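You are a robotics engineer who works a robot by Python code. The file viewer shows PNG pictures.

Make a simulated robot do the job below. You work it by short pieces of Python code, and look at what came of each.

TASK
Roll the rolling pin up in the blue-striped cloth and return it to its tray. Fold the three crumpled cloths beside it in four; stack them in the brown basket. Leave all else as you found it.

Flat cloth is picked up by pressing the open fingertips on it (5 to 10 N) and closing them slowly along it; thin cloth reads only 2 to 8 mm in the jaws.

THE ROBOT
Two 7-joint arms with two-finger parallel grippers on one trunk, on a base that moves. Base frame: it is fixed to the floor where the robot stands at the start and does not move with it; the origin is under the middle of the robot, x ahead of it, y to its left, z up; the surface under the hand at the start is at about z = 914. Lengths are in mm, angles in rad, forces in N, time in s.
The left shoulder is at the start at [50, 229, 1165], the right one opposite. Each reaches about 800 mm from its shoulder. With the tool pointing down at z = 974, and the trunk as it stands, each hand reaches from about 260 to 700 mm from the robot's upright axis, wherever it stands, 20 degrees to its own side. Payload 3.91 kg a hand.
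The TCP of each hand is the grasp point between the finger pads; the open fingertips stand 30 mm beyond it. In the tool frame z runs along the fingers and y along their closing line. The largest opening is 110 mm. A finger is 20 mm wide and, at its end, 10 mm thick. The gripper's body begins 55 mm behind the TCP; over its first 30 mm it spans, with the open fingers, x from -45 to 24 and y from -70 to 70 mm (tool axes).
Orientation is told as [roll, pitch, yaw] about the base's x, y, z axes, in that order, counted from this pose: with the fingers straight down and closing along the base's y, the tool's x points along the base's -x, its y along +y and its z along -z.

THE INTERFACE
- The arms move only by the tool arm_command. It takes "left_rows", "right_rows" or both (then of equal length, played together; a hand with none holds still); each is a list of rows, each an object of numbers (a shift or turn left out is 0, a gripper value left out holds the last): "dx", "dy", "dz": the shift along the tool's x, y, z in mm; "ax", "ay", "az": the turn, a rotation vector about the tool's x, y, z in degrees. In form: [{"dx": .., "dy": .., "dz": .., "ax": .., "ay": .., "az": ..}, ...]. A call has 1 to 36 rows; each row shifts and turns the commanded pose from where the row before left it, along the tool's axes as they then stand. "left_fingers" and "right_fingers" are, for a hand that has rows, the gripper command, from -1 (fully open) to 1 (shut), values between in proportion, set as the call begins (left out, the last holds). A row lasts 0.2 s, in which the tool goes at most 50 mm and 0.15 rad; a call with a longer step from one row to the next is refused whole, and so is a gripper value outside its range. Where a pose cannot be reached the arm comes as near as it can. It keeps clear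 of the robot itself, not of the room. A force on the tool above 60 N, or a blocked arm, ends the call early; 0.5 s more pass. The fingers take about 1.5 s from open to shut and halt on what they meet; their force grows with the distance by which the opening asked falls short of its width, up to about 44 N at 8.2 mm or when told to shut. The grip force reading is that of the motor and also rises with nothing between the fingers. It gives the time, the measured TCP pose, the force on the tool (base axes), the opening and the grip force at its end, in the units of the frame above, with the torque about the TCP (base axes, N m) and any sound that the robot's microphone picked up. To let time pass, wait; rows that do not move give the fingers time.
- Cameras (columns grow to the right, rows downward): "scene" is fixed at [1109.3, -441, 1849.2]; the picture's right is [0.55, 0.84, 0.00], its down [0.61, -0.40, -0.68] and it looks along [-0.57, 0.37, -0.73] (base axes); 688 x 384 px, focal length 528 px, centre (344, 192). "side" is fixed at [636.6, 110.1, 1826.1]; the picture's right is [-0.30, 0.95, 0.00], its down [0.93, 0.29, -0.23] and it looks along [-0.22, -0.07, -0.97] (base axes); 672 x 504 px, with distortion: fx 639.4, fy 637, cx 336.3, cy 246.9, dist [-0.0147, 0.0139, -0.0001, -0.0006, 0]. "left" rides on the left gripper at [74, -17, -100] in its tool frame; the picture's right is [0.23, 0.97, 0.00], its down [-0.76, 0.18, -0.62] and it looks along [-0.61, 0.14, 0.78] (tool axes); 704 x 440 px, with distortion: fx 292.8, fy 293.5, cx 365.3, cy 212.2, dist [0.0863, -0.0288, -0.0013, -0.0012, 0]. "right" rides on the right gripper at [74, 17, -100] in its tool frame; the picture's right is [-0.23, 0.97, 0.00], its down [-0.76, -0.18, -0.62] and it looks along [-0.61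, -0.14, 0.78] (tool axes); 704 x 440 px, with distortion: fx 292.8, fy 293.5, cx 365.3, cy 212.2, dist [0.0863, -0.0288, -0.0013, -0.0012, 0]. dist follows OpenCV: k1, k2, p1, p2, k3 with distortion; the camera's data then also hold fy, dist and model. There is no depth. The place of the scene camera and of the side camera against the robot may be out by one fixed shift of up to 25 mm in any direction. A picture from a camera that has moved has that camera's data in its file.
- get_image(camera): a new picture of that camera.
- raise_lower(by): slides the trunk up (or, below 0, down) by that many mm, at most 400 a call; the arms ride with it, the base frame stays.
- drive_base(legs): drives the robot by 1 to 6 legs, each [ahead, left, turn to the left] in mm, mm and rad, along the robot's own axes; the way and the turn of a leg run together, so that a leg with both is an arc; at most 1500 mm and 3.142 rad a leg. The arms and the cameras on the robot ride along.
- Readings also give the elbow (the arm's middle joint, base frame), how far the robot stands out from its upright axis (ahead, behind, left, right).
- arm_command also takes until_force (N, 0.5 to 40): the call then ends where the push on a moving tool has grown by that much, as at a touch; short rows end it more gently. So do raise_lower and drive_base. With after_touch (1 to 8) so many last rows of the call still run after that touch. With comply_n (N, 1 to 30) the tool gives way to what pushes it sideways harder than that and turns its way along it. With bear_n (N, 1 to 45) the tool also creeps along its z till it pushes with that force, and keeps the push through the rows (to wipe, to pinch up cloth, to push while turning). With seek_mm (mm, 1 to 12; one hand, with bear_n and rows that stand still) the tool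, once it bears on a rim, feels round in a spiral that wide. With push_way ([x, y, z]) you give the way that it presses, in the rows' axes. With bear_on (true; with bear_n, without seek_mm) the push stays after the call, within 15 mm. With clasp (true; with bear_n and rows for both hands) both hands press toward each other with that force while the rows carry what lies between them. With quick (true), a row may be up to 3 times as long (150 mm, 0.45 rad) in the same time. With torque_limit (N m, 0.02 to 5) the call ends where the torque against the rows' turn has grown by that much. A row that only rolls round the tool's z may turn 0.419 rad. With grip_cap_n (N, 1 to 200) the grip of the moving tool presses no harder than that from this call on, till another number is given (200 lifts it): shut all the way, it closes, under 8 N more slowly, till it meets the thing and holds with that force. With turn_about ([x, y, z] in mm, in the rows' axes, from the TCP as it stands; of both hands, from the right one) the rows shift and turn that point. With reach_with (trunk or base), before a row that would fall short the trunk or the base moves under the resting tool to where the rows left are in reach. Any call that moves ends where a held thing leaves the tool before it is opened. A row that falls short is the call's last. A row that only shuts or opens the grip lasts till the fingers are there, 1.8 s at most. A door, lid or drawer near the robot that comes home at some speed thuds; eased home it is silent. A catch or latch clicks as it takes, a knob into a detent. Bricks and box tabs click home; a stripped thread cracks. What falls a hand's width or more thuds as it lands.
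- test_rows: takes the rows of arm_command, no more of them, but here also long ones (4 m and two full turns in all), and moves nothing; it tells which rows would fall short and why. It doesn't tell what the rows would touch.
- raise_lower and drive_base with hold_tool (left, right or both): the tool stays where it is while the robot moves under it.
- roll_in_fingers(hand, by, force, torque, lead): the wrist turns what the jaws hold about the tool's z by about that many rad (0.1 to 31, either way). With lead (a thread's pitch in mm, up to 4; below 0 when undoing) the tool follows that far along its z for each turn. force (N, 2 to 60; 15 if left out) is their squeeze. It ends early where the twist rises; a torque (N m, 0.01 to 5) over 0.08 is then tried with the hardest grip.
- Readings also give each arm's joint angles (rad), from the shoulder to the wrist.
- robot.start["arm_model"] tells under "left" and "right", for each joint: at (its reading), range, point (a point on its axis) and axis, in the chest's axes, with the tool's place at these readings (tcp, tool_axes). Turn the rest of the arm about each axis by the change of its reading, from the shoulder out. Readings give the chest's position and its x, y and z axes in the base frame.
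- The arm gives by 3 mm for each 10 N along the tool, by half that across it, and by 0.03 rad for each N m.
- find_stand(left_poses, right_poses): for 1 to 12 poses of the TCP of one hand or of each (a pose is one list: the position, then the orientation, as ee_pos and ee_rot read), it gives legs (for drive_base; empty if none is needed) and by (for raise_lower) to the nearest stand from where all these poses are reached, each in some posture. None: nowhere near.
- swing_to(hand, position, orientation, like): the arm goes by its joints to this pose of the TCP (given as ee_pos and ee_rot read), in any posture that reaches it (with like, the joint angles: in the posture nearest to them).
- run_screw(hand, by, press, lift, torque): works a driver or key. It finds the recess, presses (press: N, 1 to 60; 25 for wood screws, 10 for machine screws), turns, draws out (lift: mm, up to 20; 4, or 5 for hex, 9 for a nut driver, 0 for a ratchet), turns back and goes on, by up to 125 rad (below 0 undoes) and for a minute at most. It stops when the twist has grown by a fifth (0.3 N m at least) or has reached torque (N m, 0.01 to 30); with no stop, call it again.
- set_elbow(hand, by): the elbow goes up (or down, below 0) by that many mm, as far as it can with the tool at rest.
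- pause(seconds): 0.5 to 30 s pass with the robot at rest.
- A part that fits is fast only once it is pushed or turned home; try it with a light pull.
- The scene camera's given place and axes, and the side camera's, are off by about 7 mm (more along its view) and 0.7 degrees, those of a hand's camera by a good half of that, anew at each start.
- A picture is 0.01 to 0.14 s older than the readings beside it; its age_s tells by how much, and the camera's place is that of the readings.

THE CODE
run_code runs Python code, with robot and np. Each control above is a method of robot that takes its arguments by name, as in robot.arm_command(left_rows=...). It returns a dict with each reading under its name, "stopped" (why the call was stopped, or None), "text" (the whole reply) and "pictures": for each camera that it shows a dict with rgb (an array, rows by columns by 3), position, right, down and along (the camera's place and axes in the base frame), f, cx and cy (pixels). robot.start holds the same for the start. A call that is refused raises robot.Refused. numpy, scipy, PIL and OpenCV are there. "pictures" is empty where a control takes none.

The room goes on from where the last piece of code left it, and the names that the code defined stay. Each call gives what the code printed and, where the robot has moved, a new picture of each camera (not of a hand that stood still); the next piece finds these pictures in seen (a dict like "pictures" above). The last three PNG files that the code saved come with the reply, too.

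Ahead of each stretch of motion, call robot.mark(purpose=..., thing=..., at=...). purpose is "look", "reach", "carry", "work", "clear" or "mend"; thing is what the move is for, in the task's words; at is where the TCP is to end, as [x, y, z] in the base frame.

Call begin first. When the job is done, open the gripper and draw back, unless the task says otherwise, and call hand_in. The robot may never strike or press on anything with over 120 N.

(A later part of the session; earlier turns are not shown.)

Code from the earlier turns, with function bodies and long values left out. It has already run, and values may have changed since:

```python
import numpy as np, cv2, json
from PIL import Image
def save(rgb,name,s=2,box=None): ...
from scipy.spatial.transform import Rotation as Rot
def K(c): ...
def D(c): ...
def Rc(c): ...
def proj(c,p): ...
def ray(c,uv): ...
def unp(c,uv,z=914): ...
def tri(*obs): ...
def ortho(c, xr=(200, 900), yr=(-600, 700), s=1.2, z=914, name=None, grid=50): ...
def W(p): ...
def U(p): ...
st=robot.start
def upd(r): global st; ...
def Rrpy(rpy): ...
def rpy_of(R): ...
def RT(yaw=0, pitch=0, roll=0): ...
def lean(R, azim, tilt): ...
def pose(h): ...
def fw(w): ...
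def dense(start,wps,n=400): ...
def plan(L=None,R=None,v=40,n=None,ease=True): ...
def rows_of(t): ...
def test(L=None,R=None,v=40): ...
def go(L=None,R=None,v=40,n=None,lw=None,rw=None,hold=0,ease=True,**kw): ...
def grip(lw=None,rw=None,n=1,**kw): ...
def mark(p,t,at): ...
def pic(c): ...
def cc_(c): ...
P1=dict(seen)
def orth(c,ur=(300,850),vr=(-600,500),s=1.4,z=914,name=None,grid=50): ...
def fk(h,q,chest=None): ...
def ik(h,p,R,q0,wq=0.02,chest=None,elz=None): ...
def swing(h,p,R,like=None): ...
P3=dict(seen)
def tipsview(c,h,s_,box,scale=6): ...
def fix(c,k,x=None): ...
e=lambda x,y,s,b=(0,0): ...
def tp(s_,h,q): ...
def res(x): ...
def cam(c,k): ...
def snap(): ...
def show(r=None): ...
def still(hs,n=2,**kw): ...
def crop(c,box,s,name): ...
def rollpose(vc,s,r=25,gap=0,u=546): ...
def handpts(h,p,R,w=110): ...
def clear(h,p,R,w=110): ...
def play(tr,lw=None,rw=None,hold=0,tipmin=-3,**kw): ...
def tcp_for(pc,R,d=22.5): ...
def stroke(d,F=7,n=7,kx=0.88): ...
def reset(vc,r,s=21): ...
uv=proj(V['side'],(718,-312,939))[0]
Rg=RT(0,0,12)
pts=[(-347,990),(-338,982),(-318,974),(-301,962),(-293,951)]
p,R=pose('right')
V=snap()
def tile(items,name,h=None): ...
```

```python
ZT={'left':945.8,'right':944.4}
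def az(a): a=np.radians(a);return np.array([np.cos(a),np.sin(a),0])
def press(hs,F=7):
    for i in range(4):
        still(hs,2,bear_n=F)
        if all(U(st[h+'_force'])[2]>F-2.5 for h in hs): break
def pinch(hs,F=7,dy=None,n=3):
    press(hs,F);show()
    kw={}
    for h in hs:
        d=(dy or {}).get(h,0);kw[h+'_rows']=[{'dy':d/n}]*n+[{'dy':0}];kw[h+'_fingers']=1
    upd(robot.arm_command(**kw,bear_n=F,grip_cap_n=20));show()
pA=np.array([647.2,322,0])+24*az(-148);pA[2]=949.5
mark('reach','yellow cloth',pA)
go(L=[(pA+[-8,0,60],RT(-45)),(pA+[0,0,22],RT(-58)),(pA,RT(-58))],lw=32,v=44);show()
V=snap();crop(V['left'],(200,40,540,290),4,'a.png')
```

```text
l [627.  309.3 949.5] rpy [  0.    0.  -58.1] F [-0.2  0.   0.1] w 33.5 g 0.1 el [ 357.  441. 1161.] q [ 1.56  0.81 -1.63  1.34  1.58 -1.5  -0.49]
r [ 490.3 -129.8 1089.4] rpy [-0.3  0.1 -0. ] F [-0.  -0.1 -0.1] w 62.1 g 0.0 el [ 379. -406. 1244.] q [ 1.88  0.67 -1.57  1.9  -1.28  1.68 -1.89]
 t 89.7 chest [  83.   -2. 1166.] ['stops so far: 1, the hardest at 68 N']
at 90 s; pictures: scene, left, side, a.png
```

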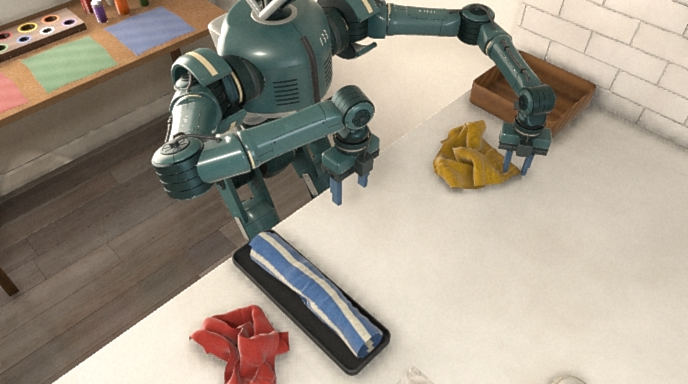

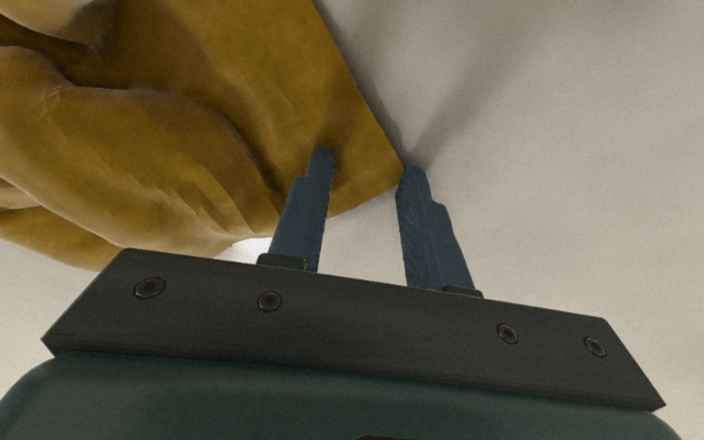

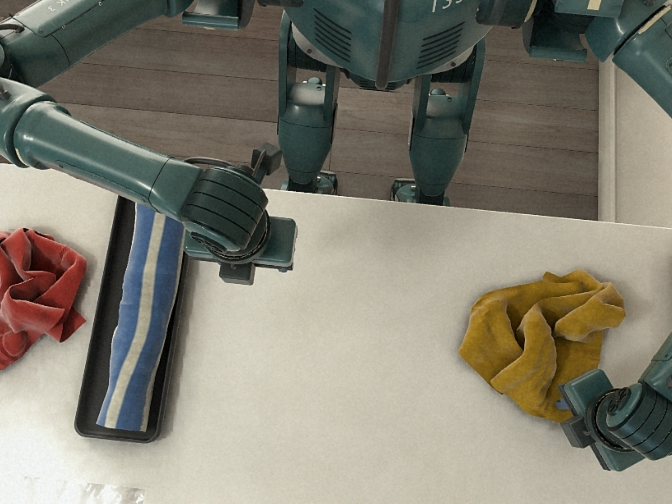

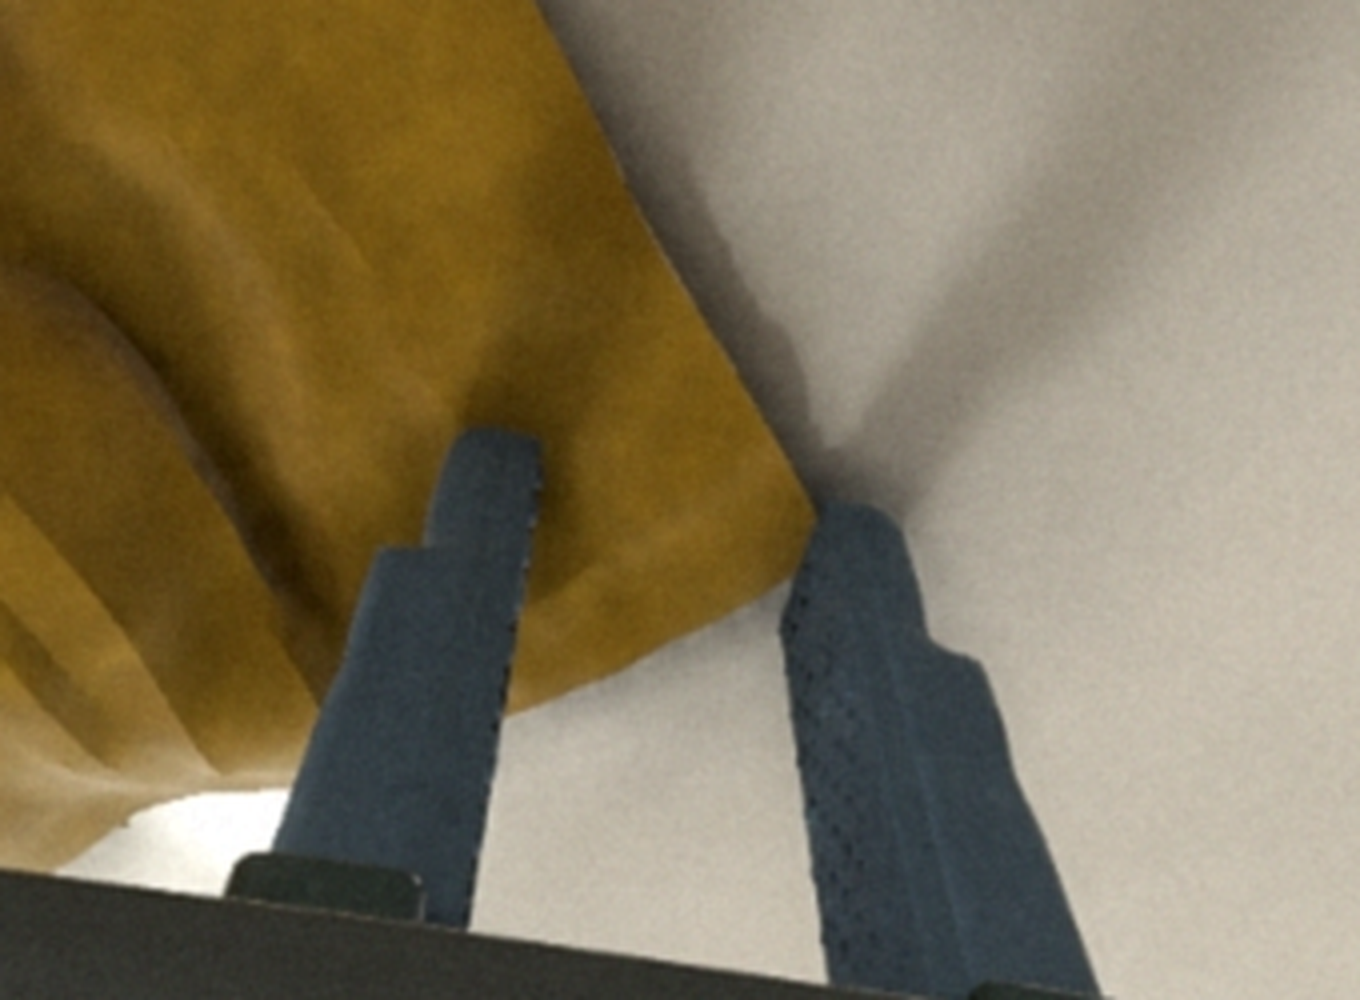

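```python
mark('work','yellow cloth',(655,415,1010))
pinch(('left',))
go(L=[((630,320,975),RT(-58)),((655,415,1010),RT(-52))],v=22);show()
V=snap();ortho(V['side'],(380,720),(100,480),3.2,916,'a.png');crop(V['scene'],(410,80,590,220),7,'b.png')
```

```text
l [626.6 309.2 945.4] rpy [  0.   0. -58.] F [-0.3  0.6  5.8] w 30.6 g 0.0 el [ 357.  441. 1159.] q [ 1.55  0.81 -1.63  1.34  1.57 -1.49 -0.49]
r [ 489.8 -130.  1089.6] rpy [-0.2  0.1 -0. ] F [ 0.2  0.3 -0.1] w 62.1 g 0.0 el [ 379. -406. 1244.] q [ 1.88  0.67 -1.57  1.9  -1.28  1.68 -1.89]
 t 91.4 chest [  82.   -2. 1166.] ['stops so far: 1, the hardest at 68 N']
l [627.2 309.1 945.3] rpy [ -0.1  -0.3 -58.1] F [-1.5 -0.6  8. ] w 2.6 g 21.1 el [ 357.  441. 1159.] q [ 1.54  0.81 -1.63  1.33  1.58 -1.49 -0.5 ]
r [ 489.6 -130.1 1089.7] rpy [-0.2  0.  -0. ] F [-0.  -0.2 -0.3] w 62.1 g 0.1 el [ 379. -406. 1244.] q [ 1.88  0.67 -1.57  1.9  -1.28  1.68 -1.89]
 t 93.8 chest [  82.   -2. 1166.] ['stops so far: 1, the hardest at 68 N']
l [ 654.2  415.3 1006.8] rpy [  0.    0.4 -52.1] F [-0.  -0.2  0. ] w 2.6 g 21.2 el [ 356.  441. 1179.] q [ 1.63  0.81 -1.57  0.98  1.57 -1.64 -0.75]
r [ 490.3 -129.9 1089.5] rpy [-0.3  0.1 -0. ] F [-0.2  0.  -0.3] w 62.1 g 0.1 el [ 379. -406. 1244.] q [ 1.88  0.67 -1.57  1.9  -1.28  1.68 -1.89]
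 t 96.1 chest [  83.   -2. 1166.] ['stops so far: 1, the hardest at 68 N']
at 96 s; pictures: scene, left, side, a.png, b.png
```

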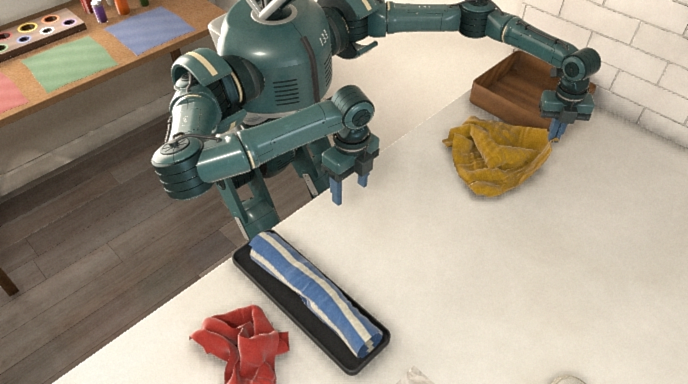

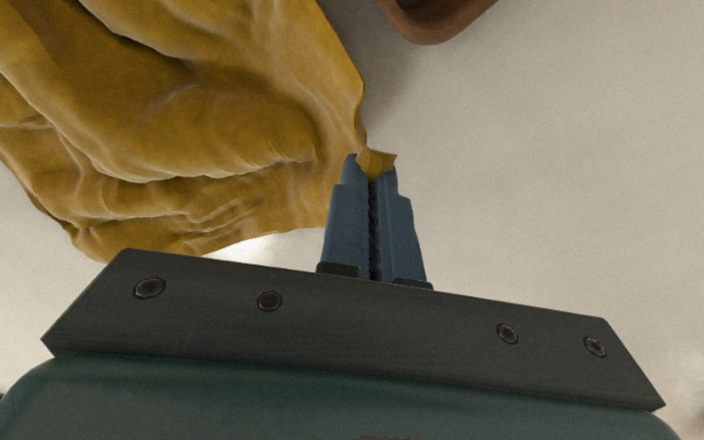

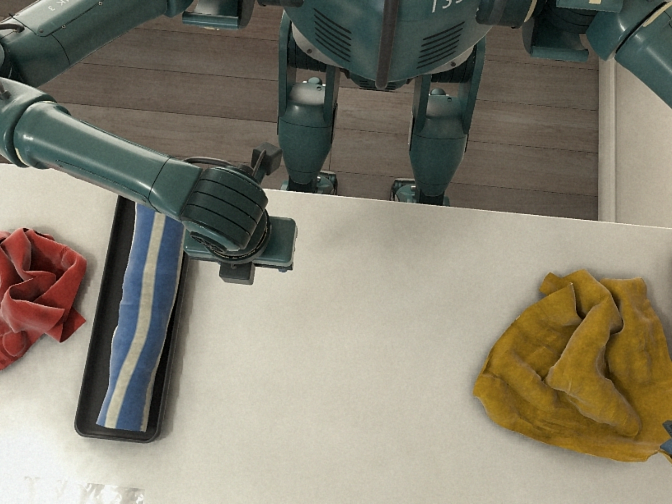

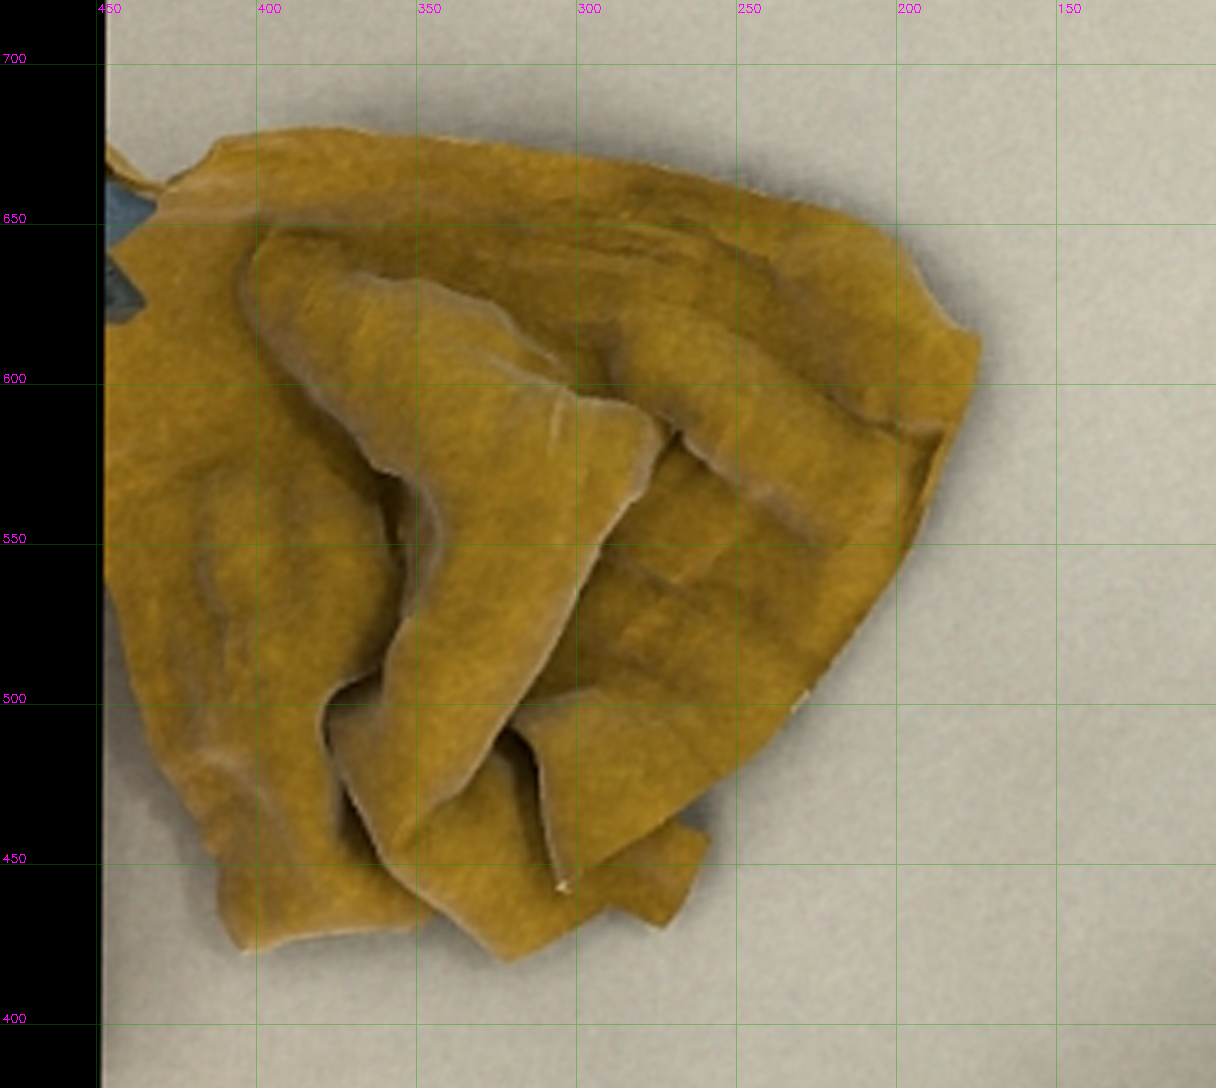

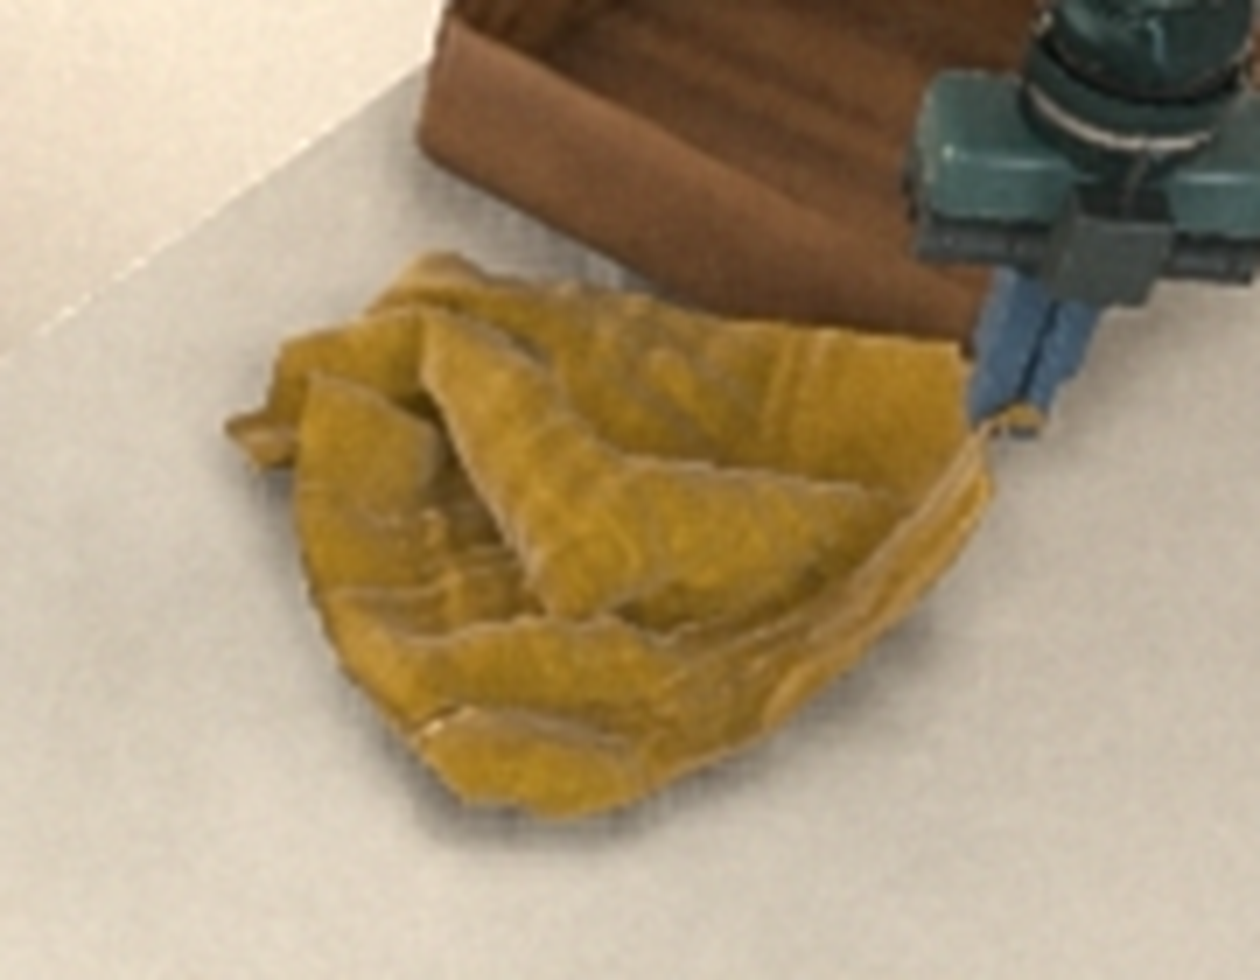

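```python
Rh=lean(RT(-50),-50,55)
Lw=[((625,360,1120),lean(RT(-52),-52,15)),((570,220,1290),lean(RT(-50),-50,42)),((545,110,1372),Rh)]
test(L=Lw)
mark('work','yellow cloth',Lw[-1][0])
go(L=Lw,v=40,hold=2);show()
V=snap();crop(V['scene'],(300,0,600,260),4.5,'a.png');crop(V['side'],(280,150,600,450),4,'b.png')
```

```text
every row is in reach
l [ 544.5  109.7 1371.4] rpy [ -0.  -55.2 -49.7] F [-0.3  0.3  0.6] w 2.6 g 21.4 el [ 331.  432. 1288.] q [ 2.08  0.77 -1.18  1.66  1.87 -1.29  0.22]
r [ 490.2 -130.  1089.3] rpy [-0.3  0.1 -0. ] F [-0.3  0.1  0. ] w 62.1 g 0.0 el [ 379. -406. 1244.] q [ 1.88  0.67 -1.58  1.9  -1.28  1.67 -1.89]
 t 99.6 chest [  83.   -2. 1167.] ['stops so far: 1, the hardest at 68 N']
at 101 s; pictures: scene, left, side, a.png, b.png
```

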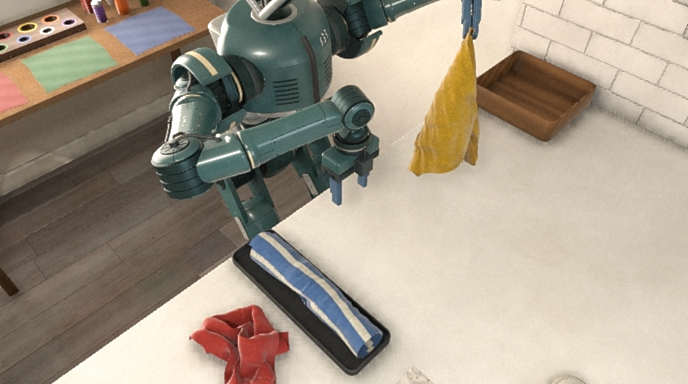

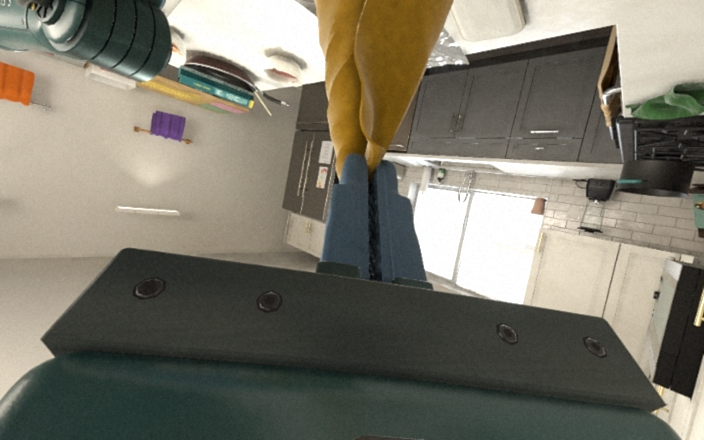

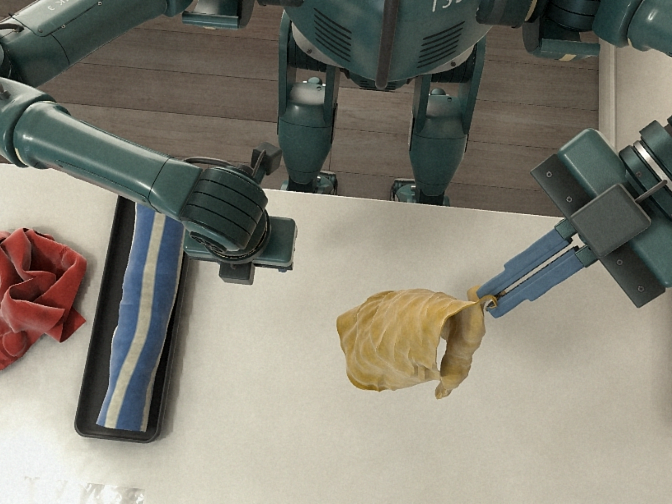

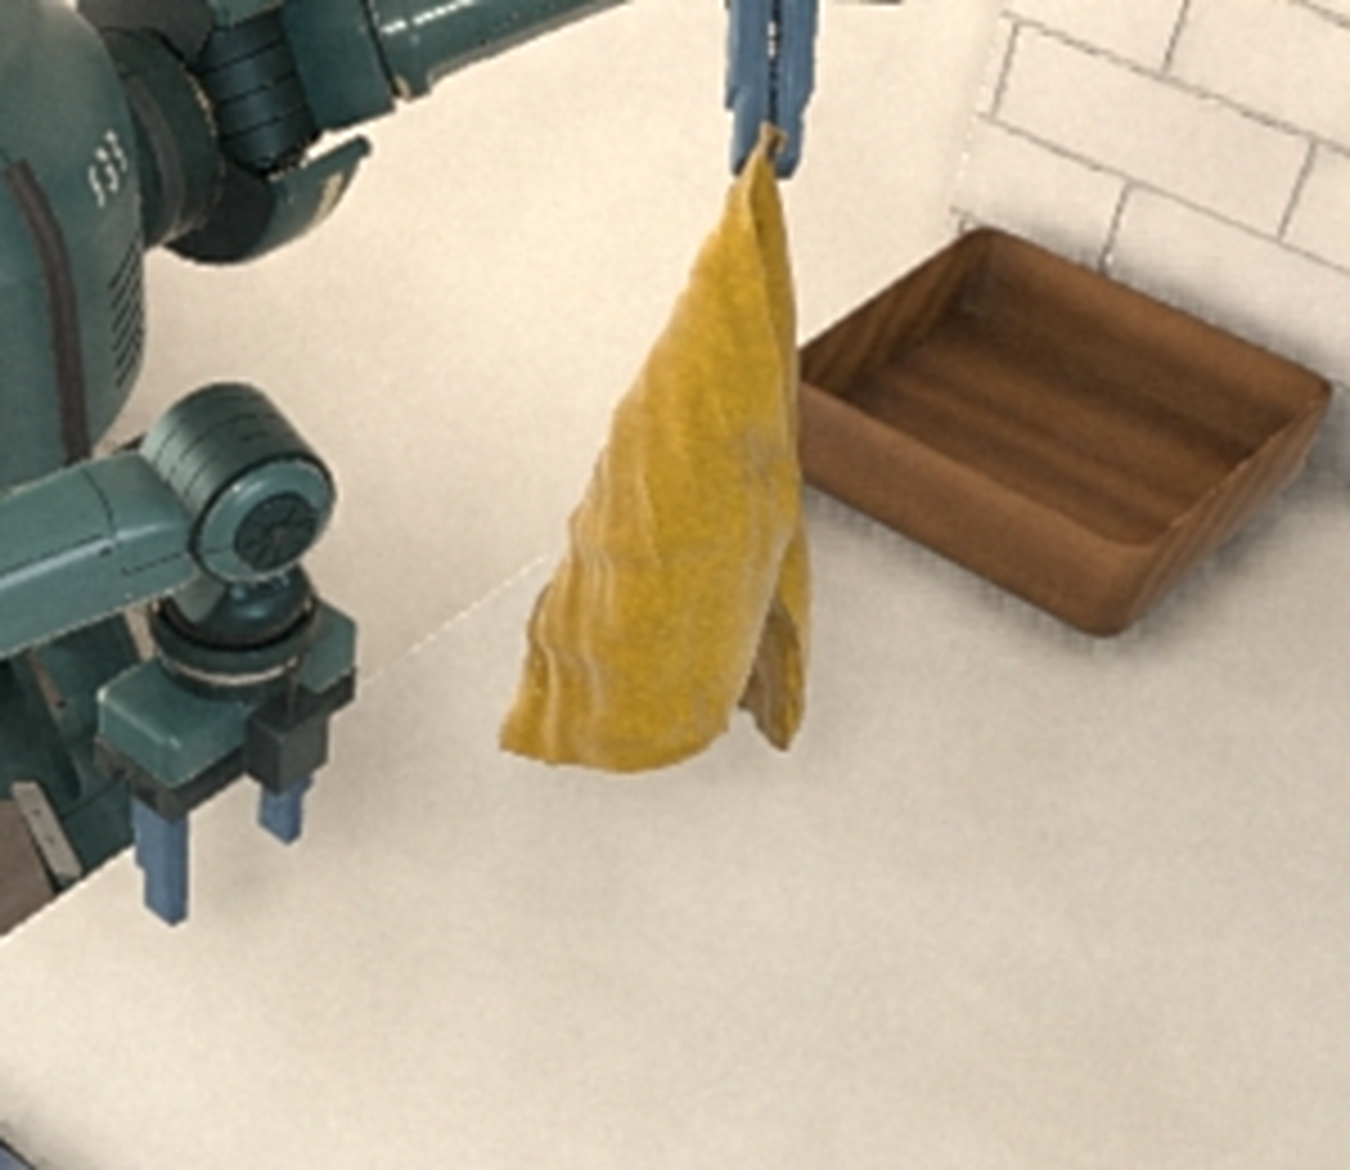

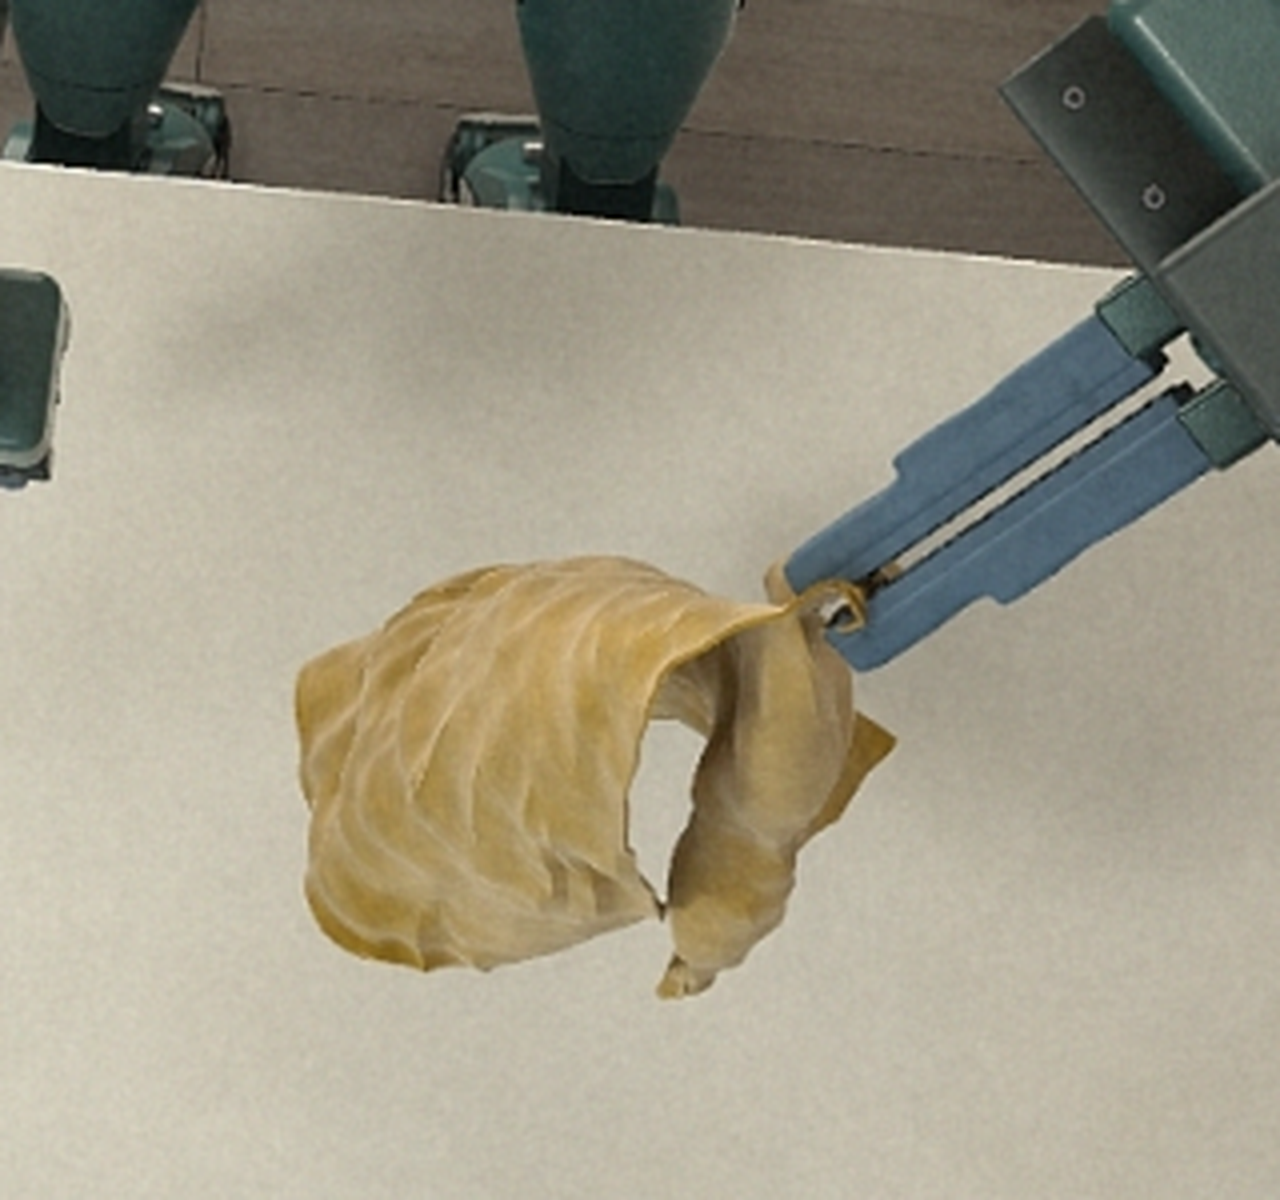

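```python
tipL=pose('left')[0]+pose('left')[1][:,2]*30;print(tipL)
def epi(c1,uv,c2,zs): 
    return [(z,unp(c1,[uv],z)[0].round(),proj(c2,unp(c1,[uv],z))[0]) for z in zs]
box=(380,10,520,200);sc=6.5
im=np.array(Image.fromarray(V['scene']['rgb']).crop(box).resize((int(140*sc),int(190*sc)),Image.LANCZOS))
for nm,q,col in(('1',(660,915),(255,0,0)),('2',(660,995),(0,0,255)),('3',(895,742),(0,150,0)),('4',(297,675),(255,0,255)),('5',(425,968),(0,200,200))):
    for z,p,uv in epi(V['side'],e(*q,4,(280,150)),V['scene'],range(920,1200,20)):
        xy=(int((uv[0]+.5-box[0])*sc),int((uv[1]+.5-box[1])*sc));cv2.circle(im,xy,3,col,-1)
        if z%40==0: cv2.putText(im,str(z),(xy[0]+5,xy[1]),0,0.4,col,1)
Image.fromarray(im).save('a.png')
crop(V['left'],(0,0,704,220),2.4,'b.png')
```

```text
[ 560.43022532   90.95473325 1354.26820497]
at 101 s; pictures: a.png, b.png
```

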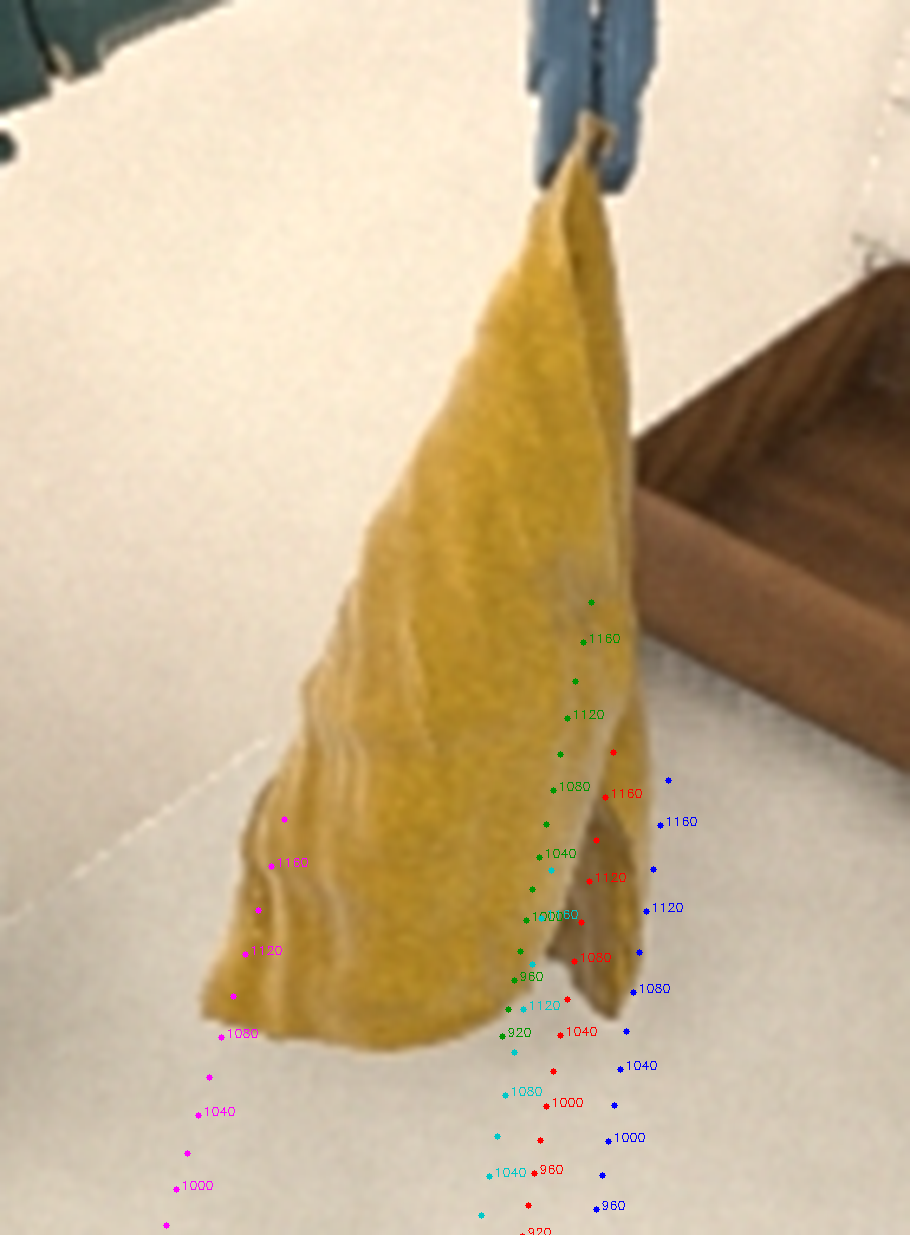

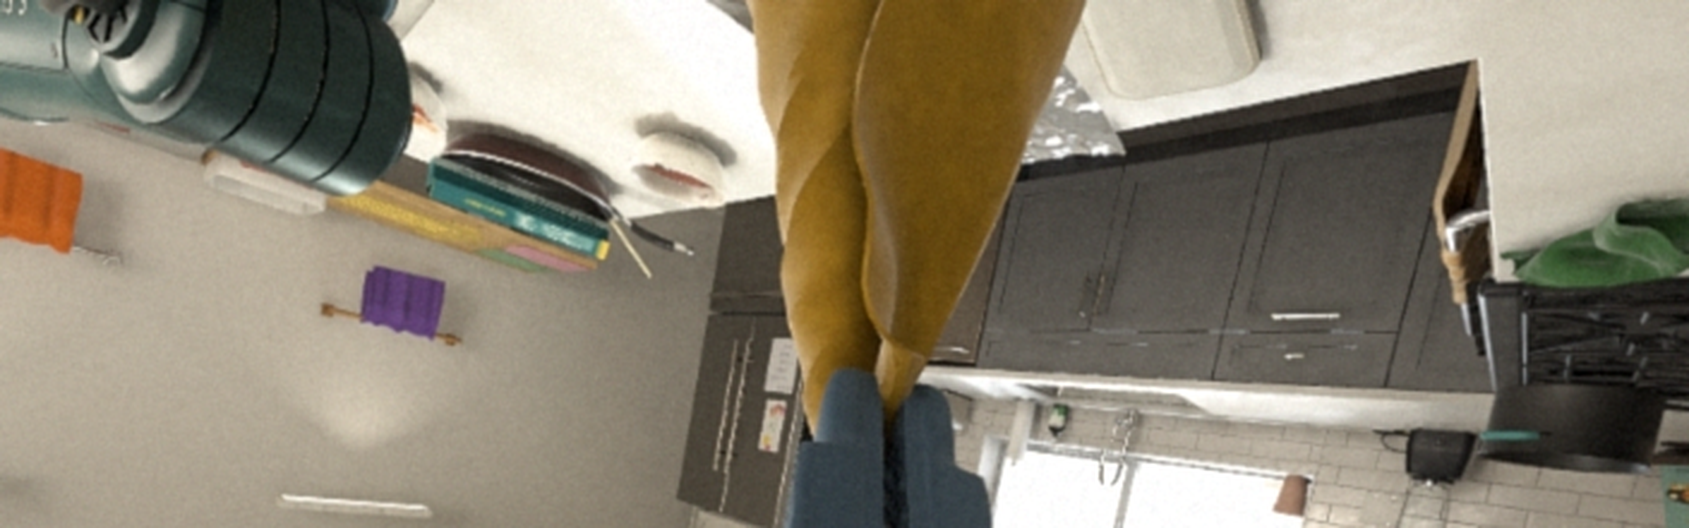

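```python
PH=dict(V)
print(unp(V['left'],[(632,108),(660,118),(700,115),(700,85),(665,98)],925).round())
print('counter inner corner',unp(V['left'],[(616,25),(620,115),(470,55),(325,82)],914).round())
im=Image.fromarray(V['left']['rgb']).rotate(180).resize((1760,1100),Image.LANCZOS);im.save('a.png')
ortho(V['left'],(300,2300),(-1500,900),0.65,914,'b.png',100);
```

```text
[[1759.  101.  925.]
 [1875.  170.  925.]
 [1857.  259.  925.]
 [1607.  233.  925.]
 [1687.  172.  925.]]
counter inner corner [[1264.   74.  914.]
 [1859.   67.  914.]
 [1265. -245.  914.]
 [1265. -902.  914.]]
at 101 s; pictures: a.png, b.png
```

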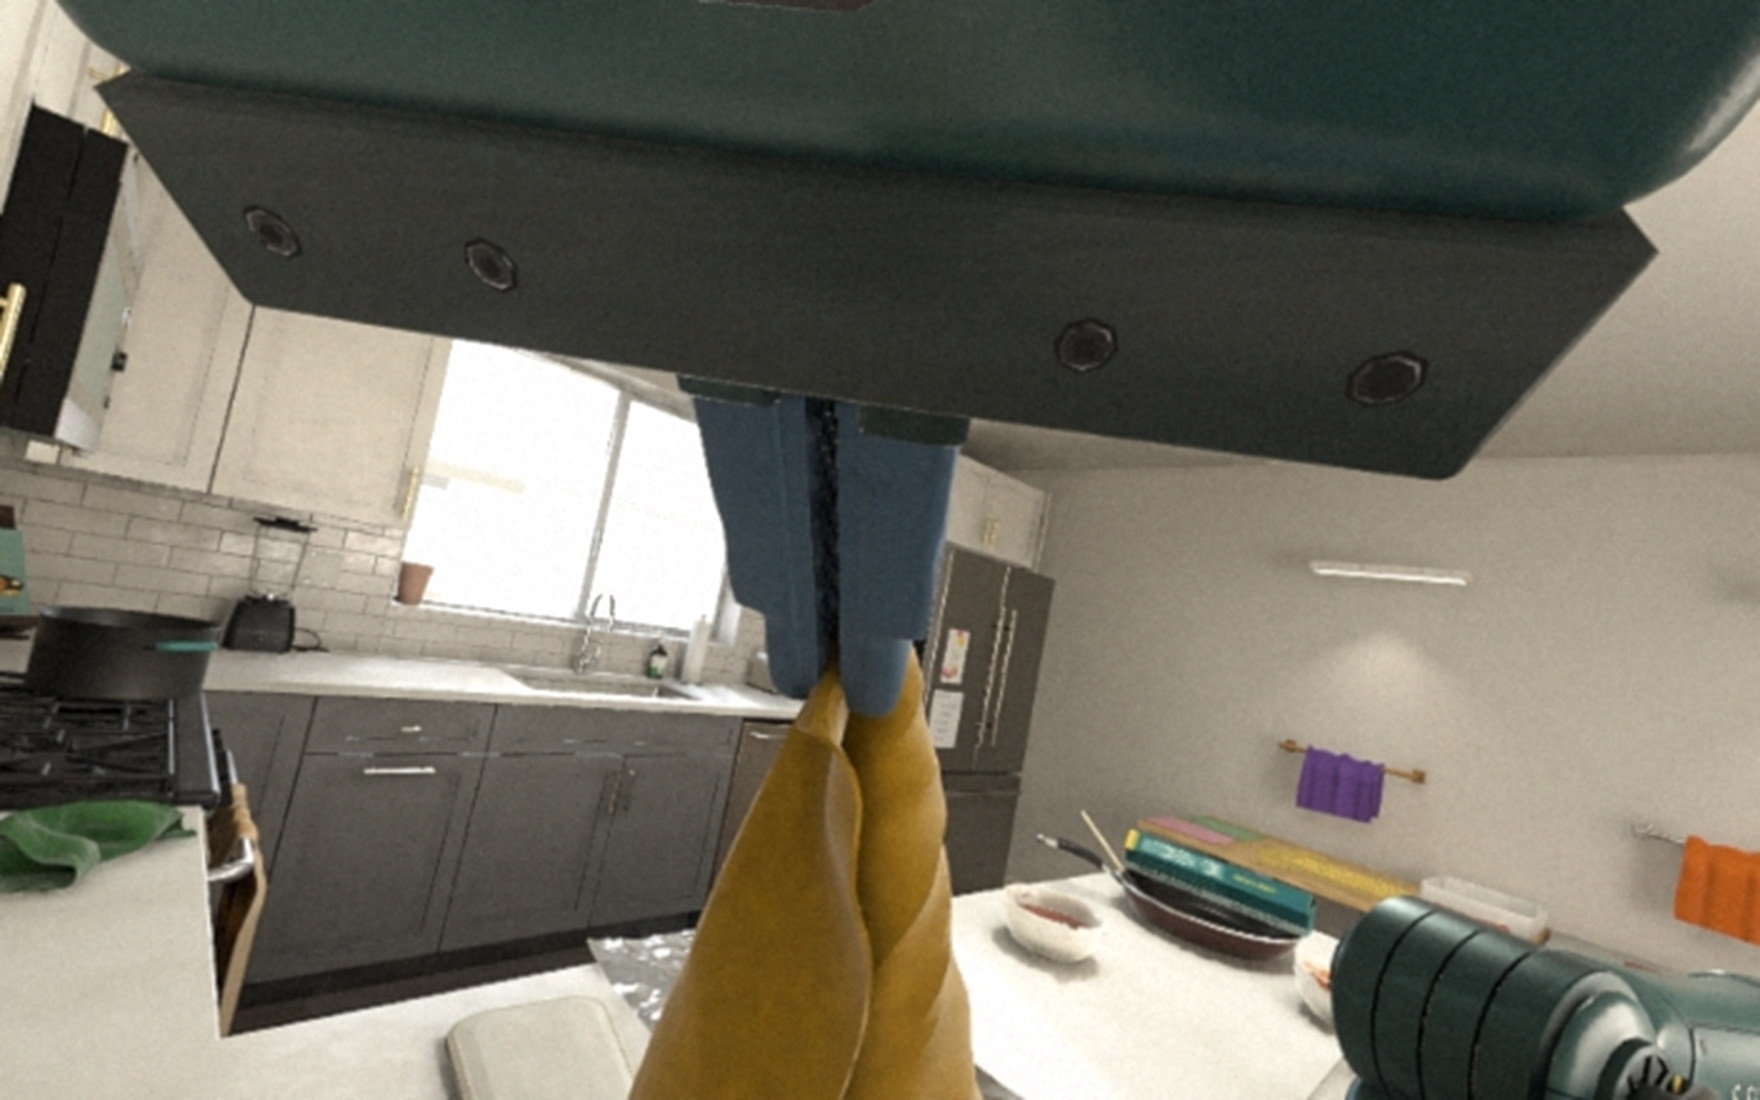

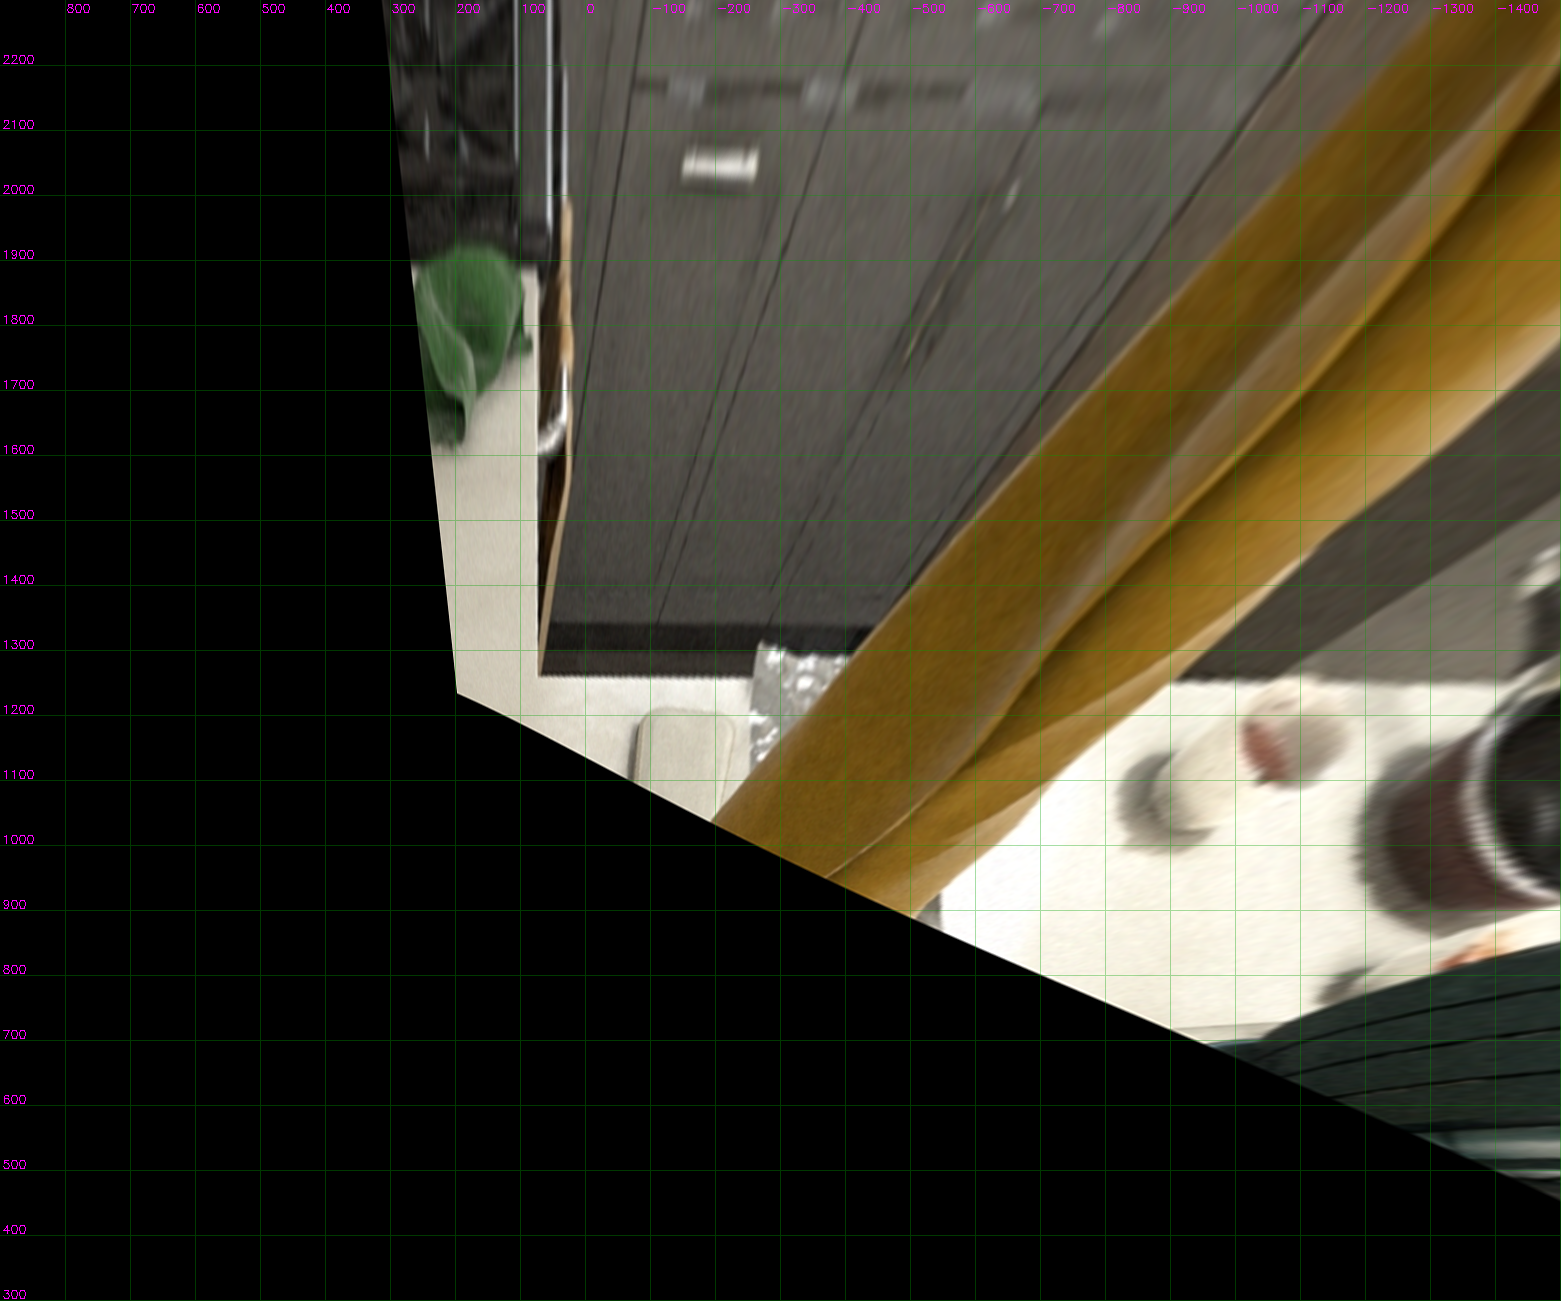

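```python
def rollz(R,a): return R@Rot.from_euler('z',a,degrees=True).as_matrix()
Rh2=rollz(lean(RT(-75),-75,55),50)
Lw=[((535,120,1372),rollz(lean(RT(-62),-62,55),25)),((525,125,1372),Rh2)]
Rs=lean(RT(-95),85,90)
Rw=[((500,-170,1080),lean(RT(-48),85,45)),((505,-170,1068),Rs)]
test(L=Lw,R=Rw)
mark('reach','yellow cloth',Rw[-1][0])
go(L=Lw,R=Rw,v=44,rw=60,hold=2);show()
V=snap();crop(V['scene'],(330,0,560,260),4.5,'a.png');crop(V['side'],(280,150,600,450),4,'b.png')
Image.fromarray(V['right']['rgb'][:290,150:600]).rotate(180).resize((1575,1015),Image.LANCZOS).save('c.png')
```

```text
every row is in reach
l [ 525.9  125.1 1372.8] rpy [  47.4  -31.5 -139.3] F [-0.3  0.3  0.7] w 2.6 g 20.8 el [ 356.  423. 1255.] q [ 1.89  0.72 -0.94  1.48  2.12 -1.49 -1.11]
r [ 505.4 -170.2 1067.8] rpy [141.5  89.6  46.6] F [-0.3  0.2  0.4] w 59.1 g 0.0 el [ 240. -519. 1122.] q [ 1.13  1.26 -1.38  1.89 -0.04  0.86 -1.81]
 t 109.1 chest [  83.   -2. 1167.] ['stops so far: 1, the hardest at 68 N']
at 111 s; pictures: scene, right, left, side, a.png, b.png, c.png
```

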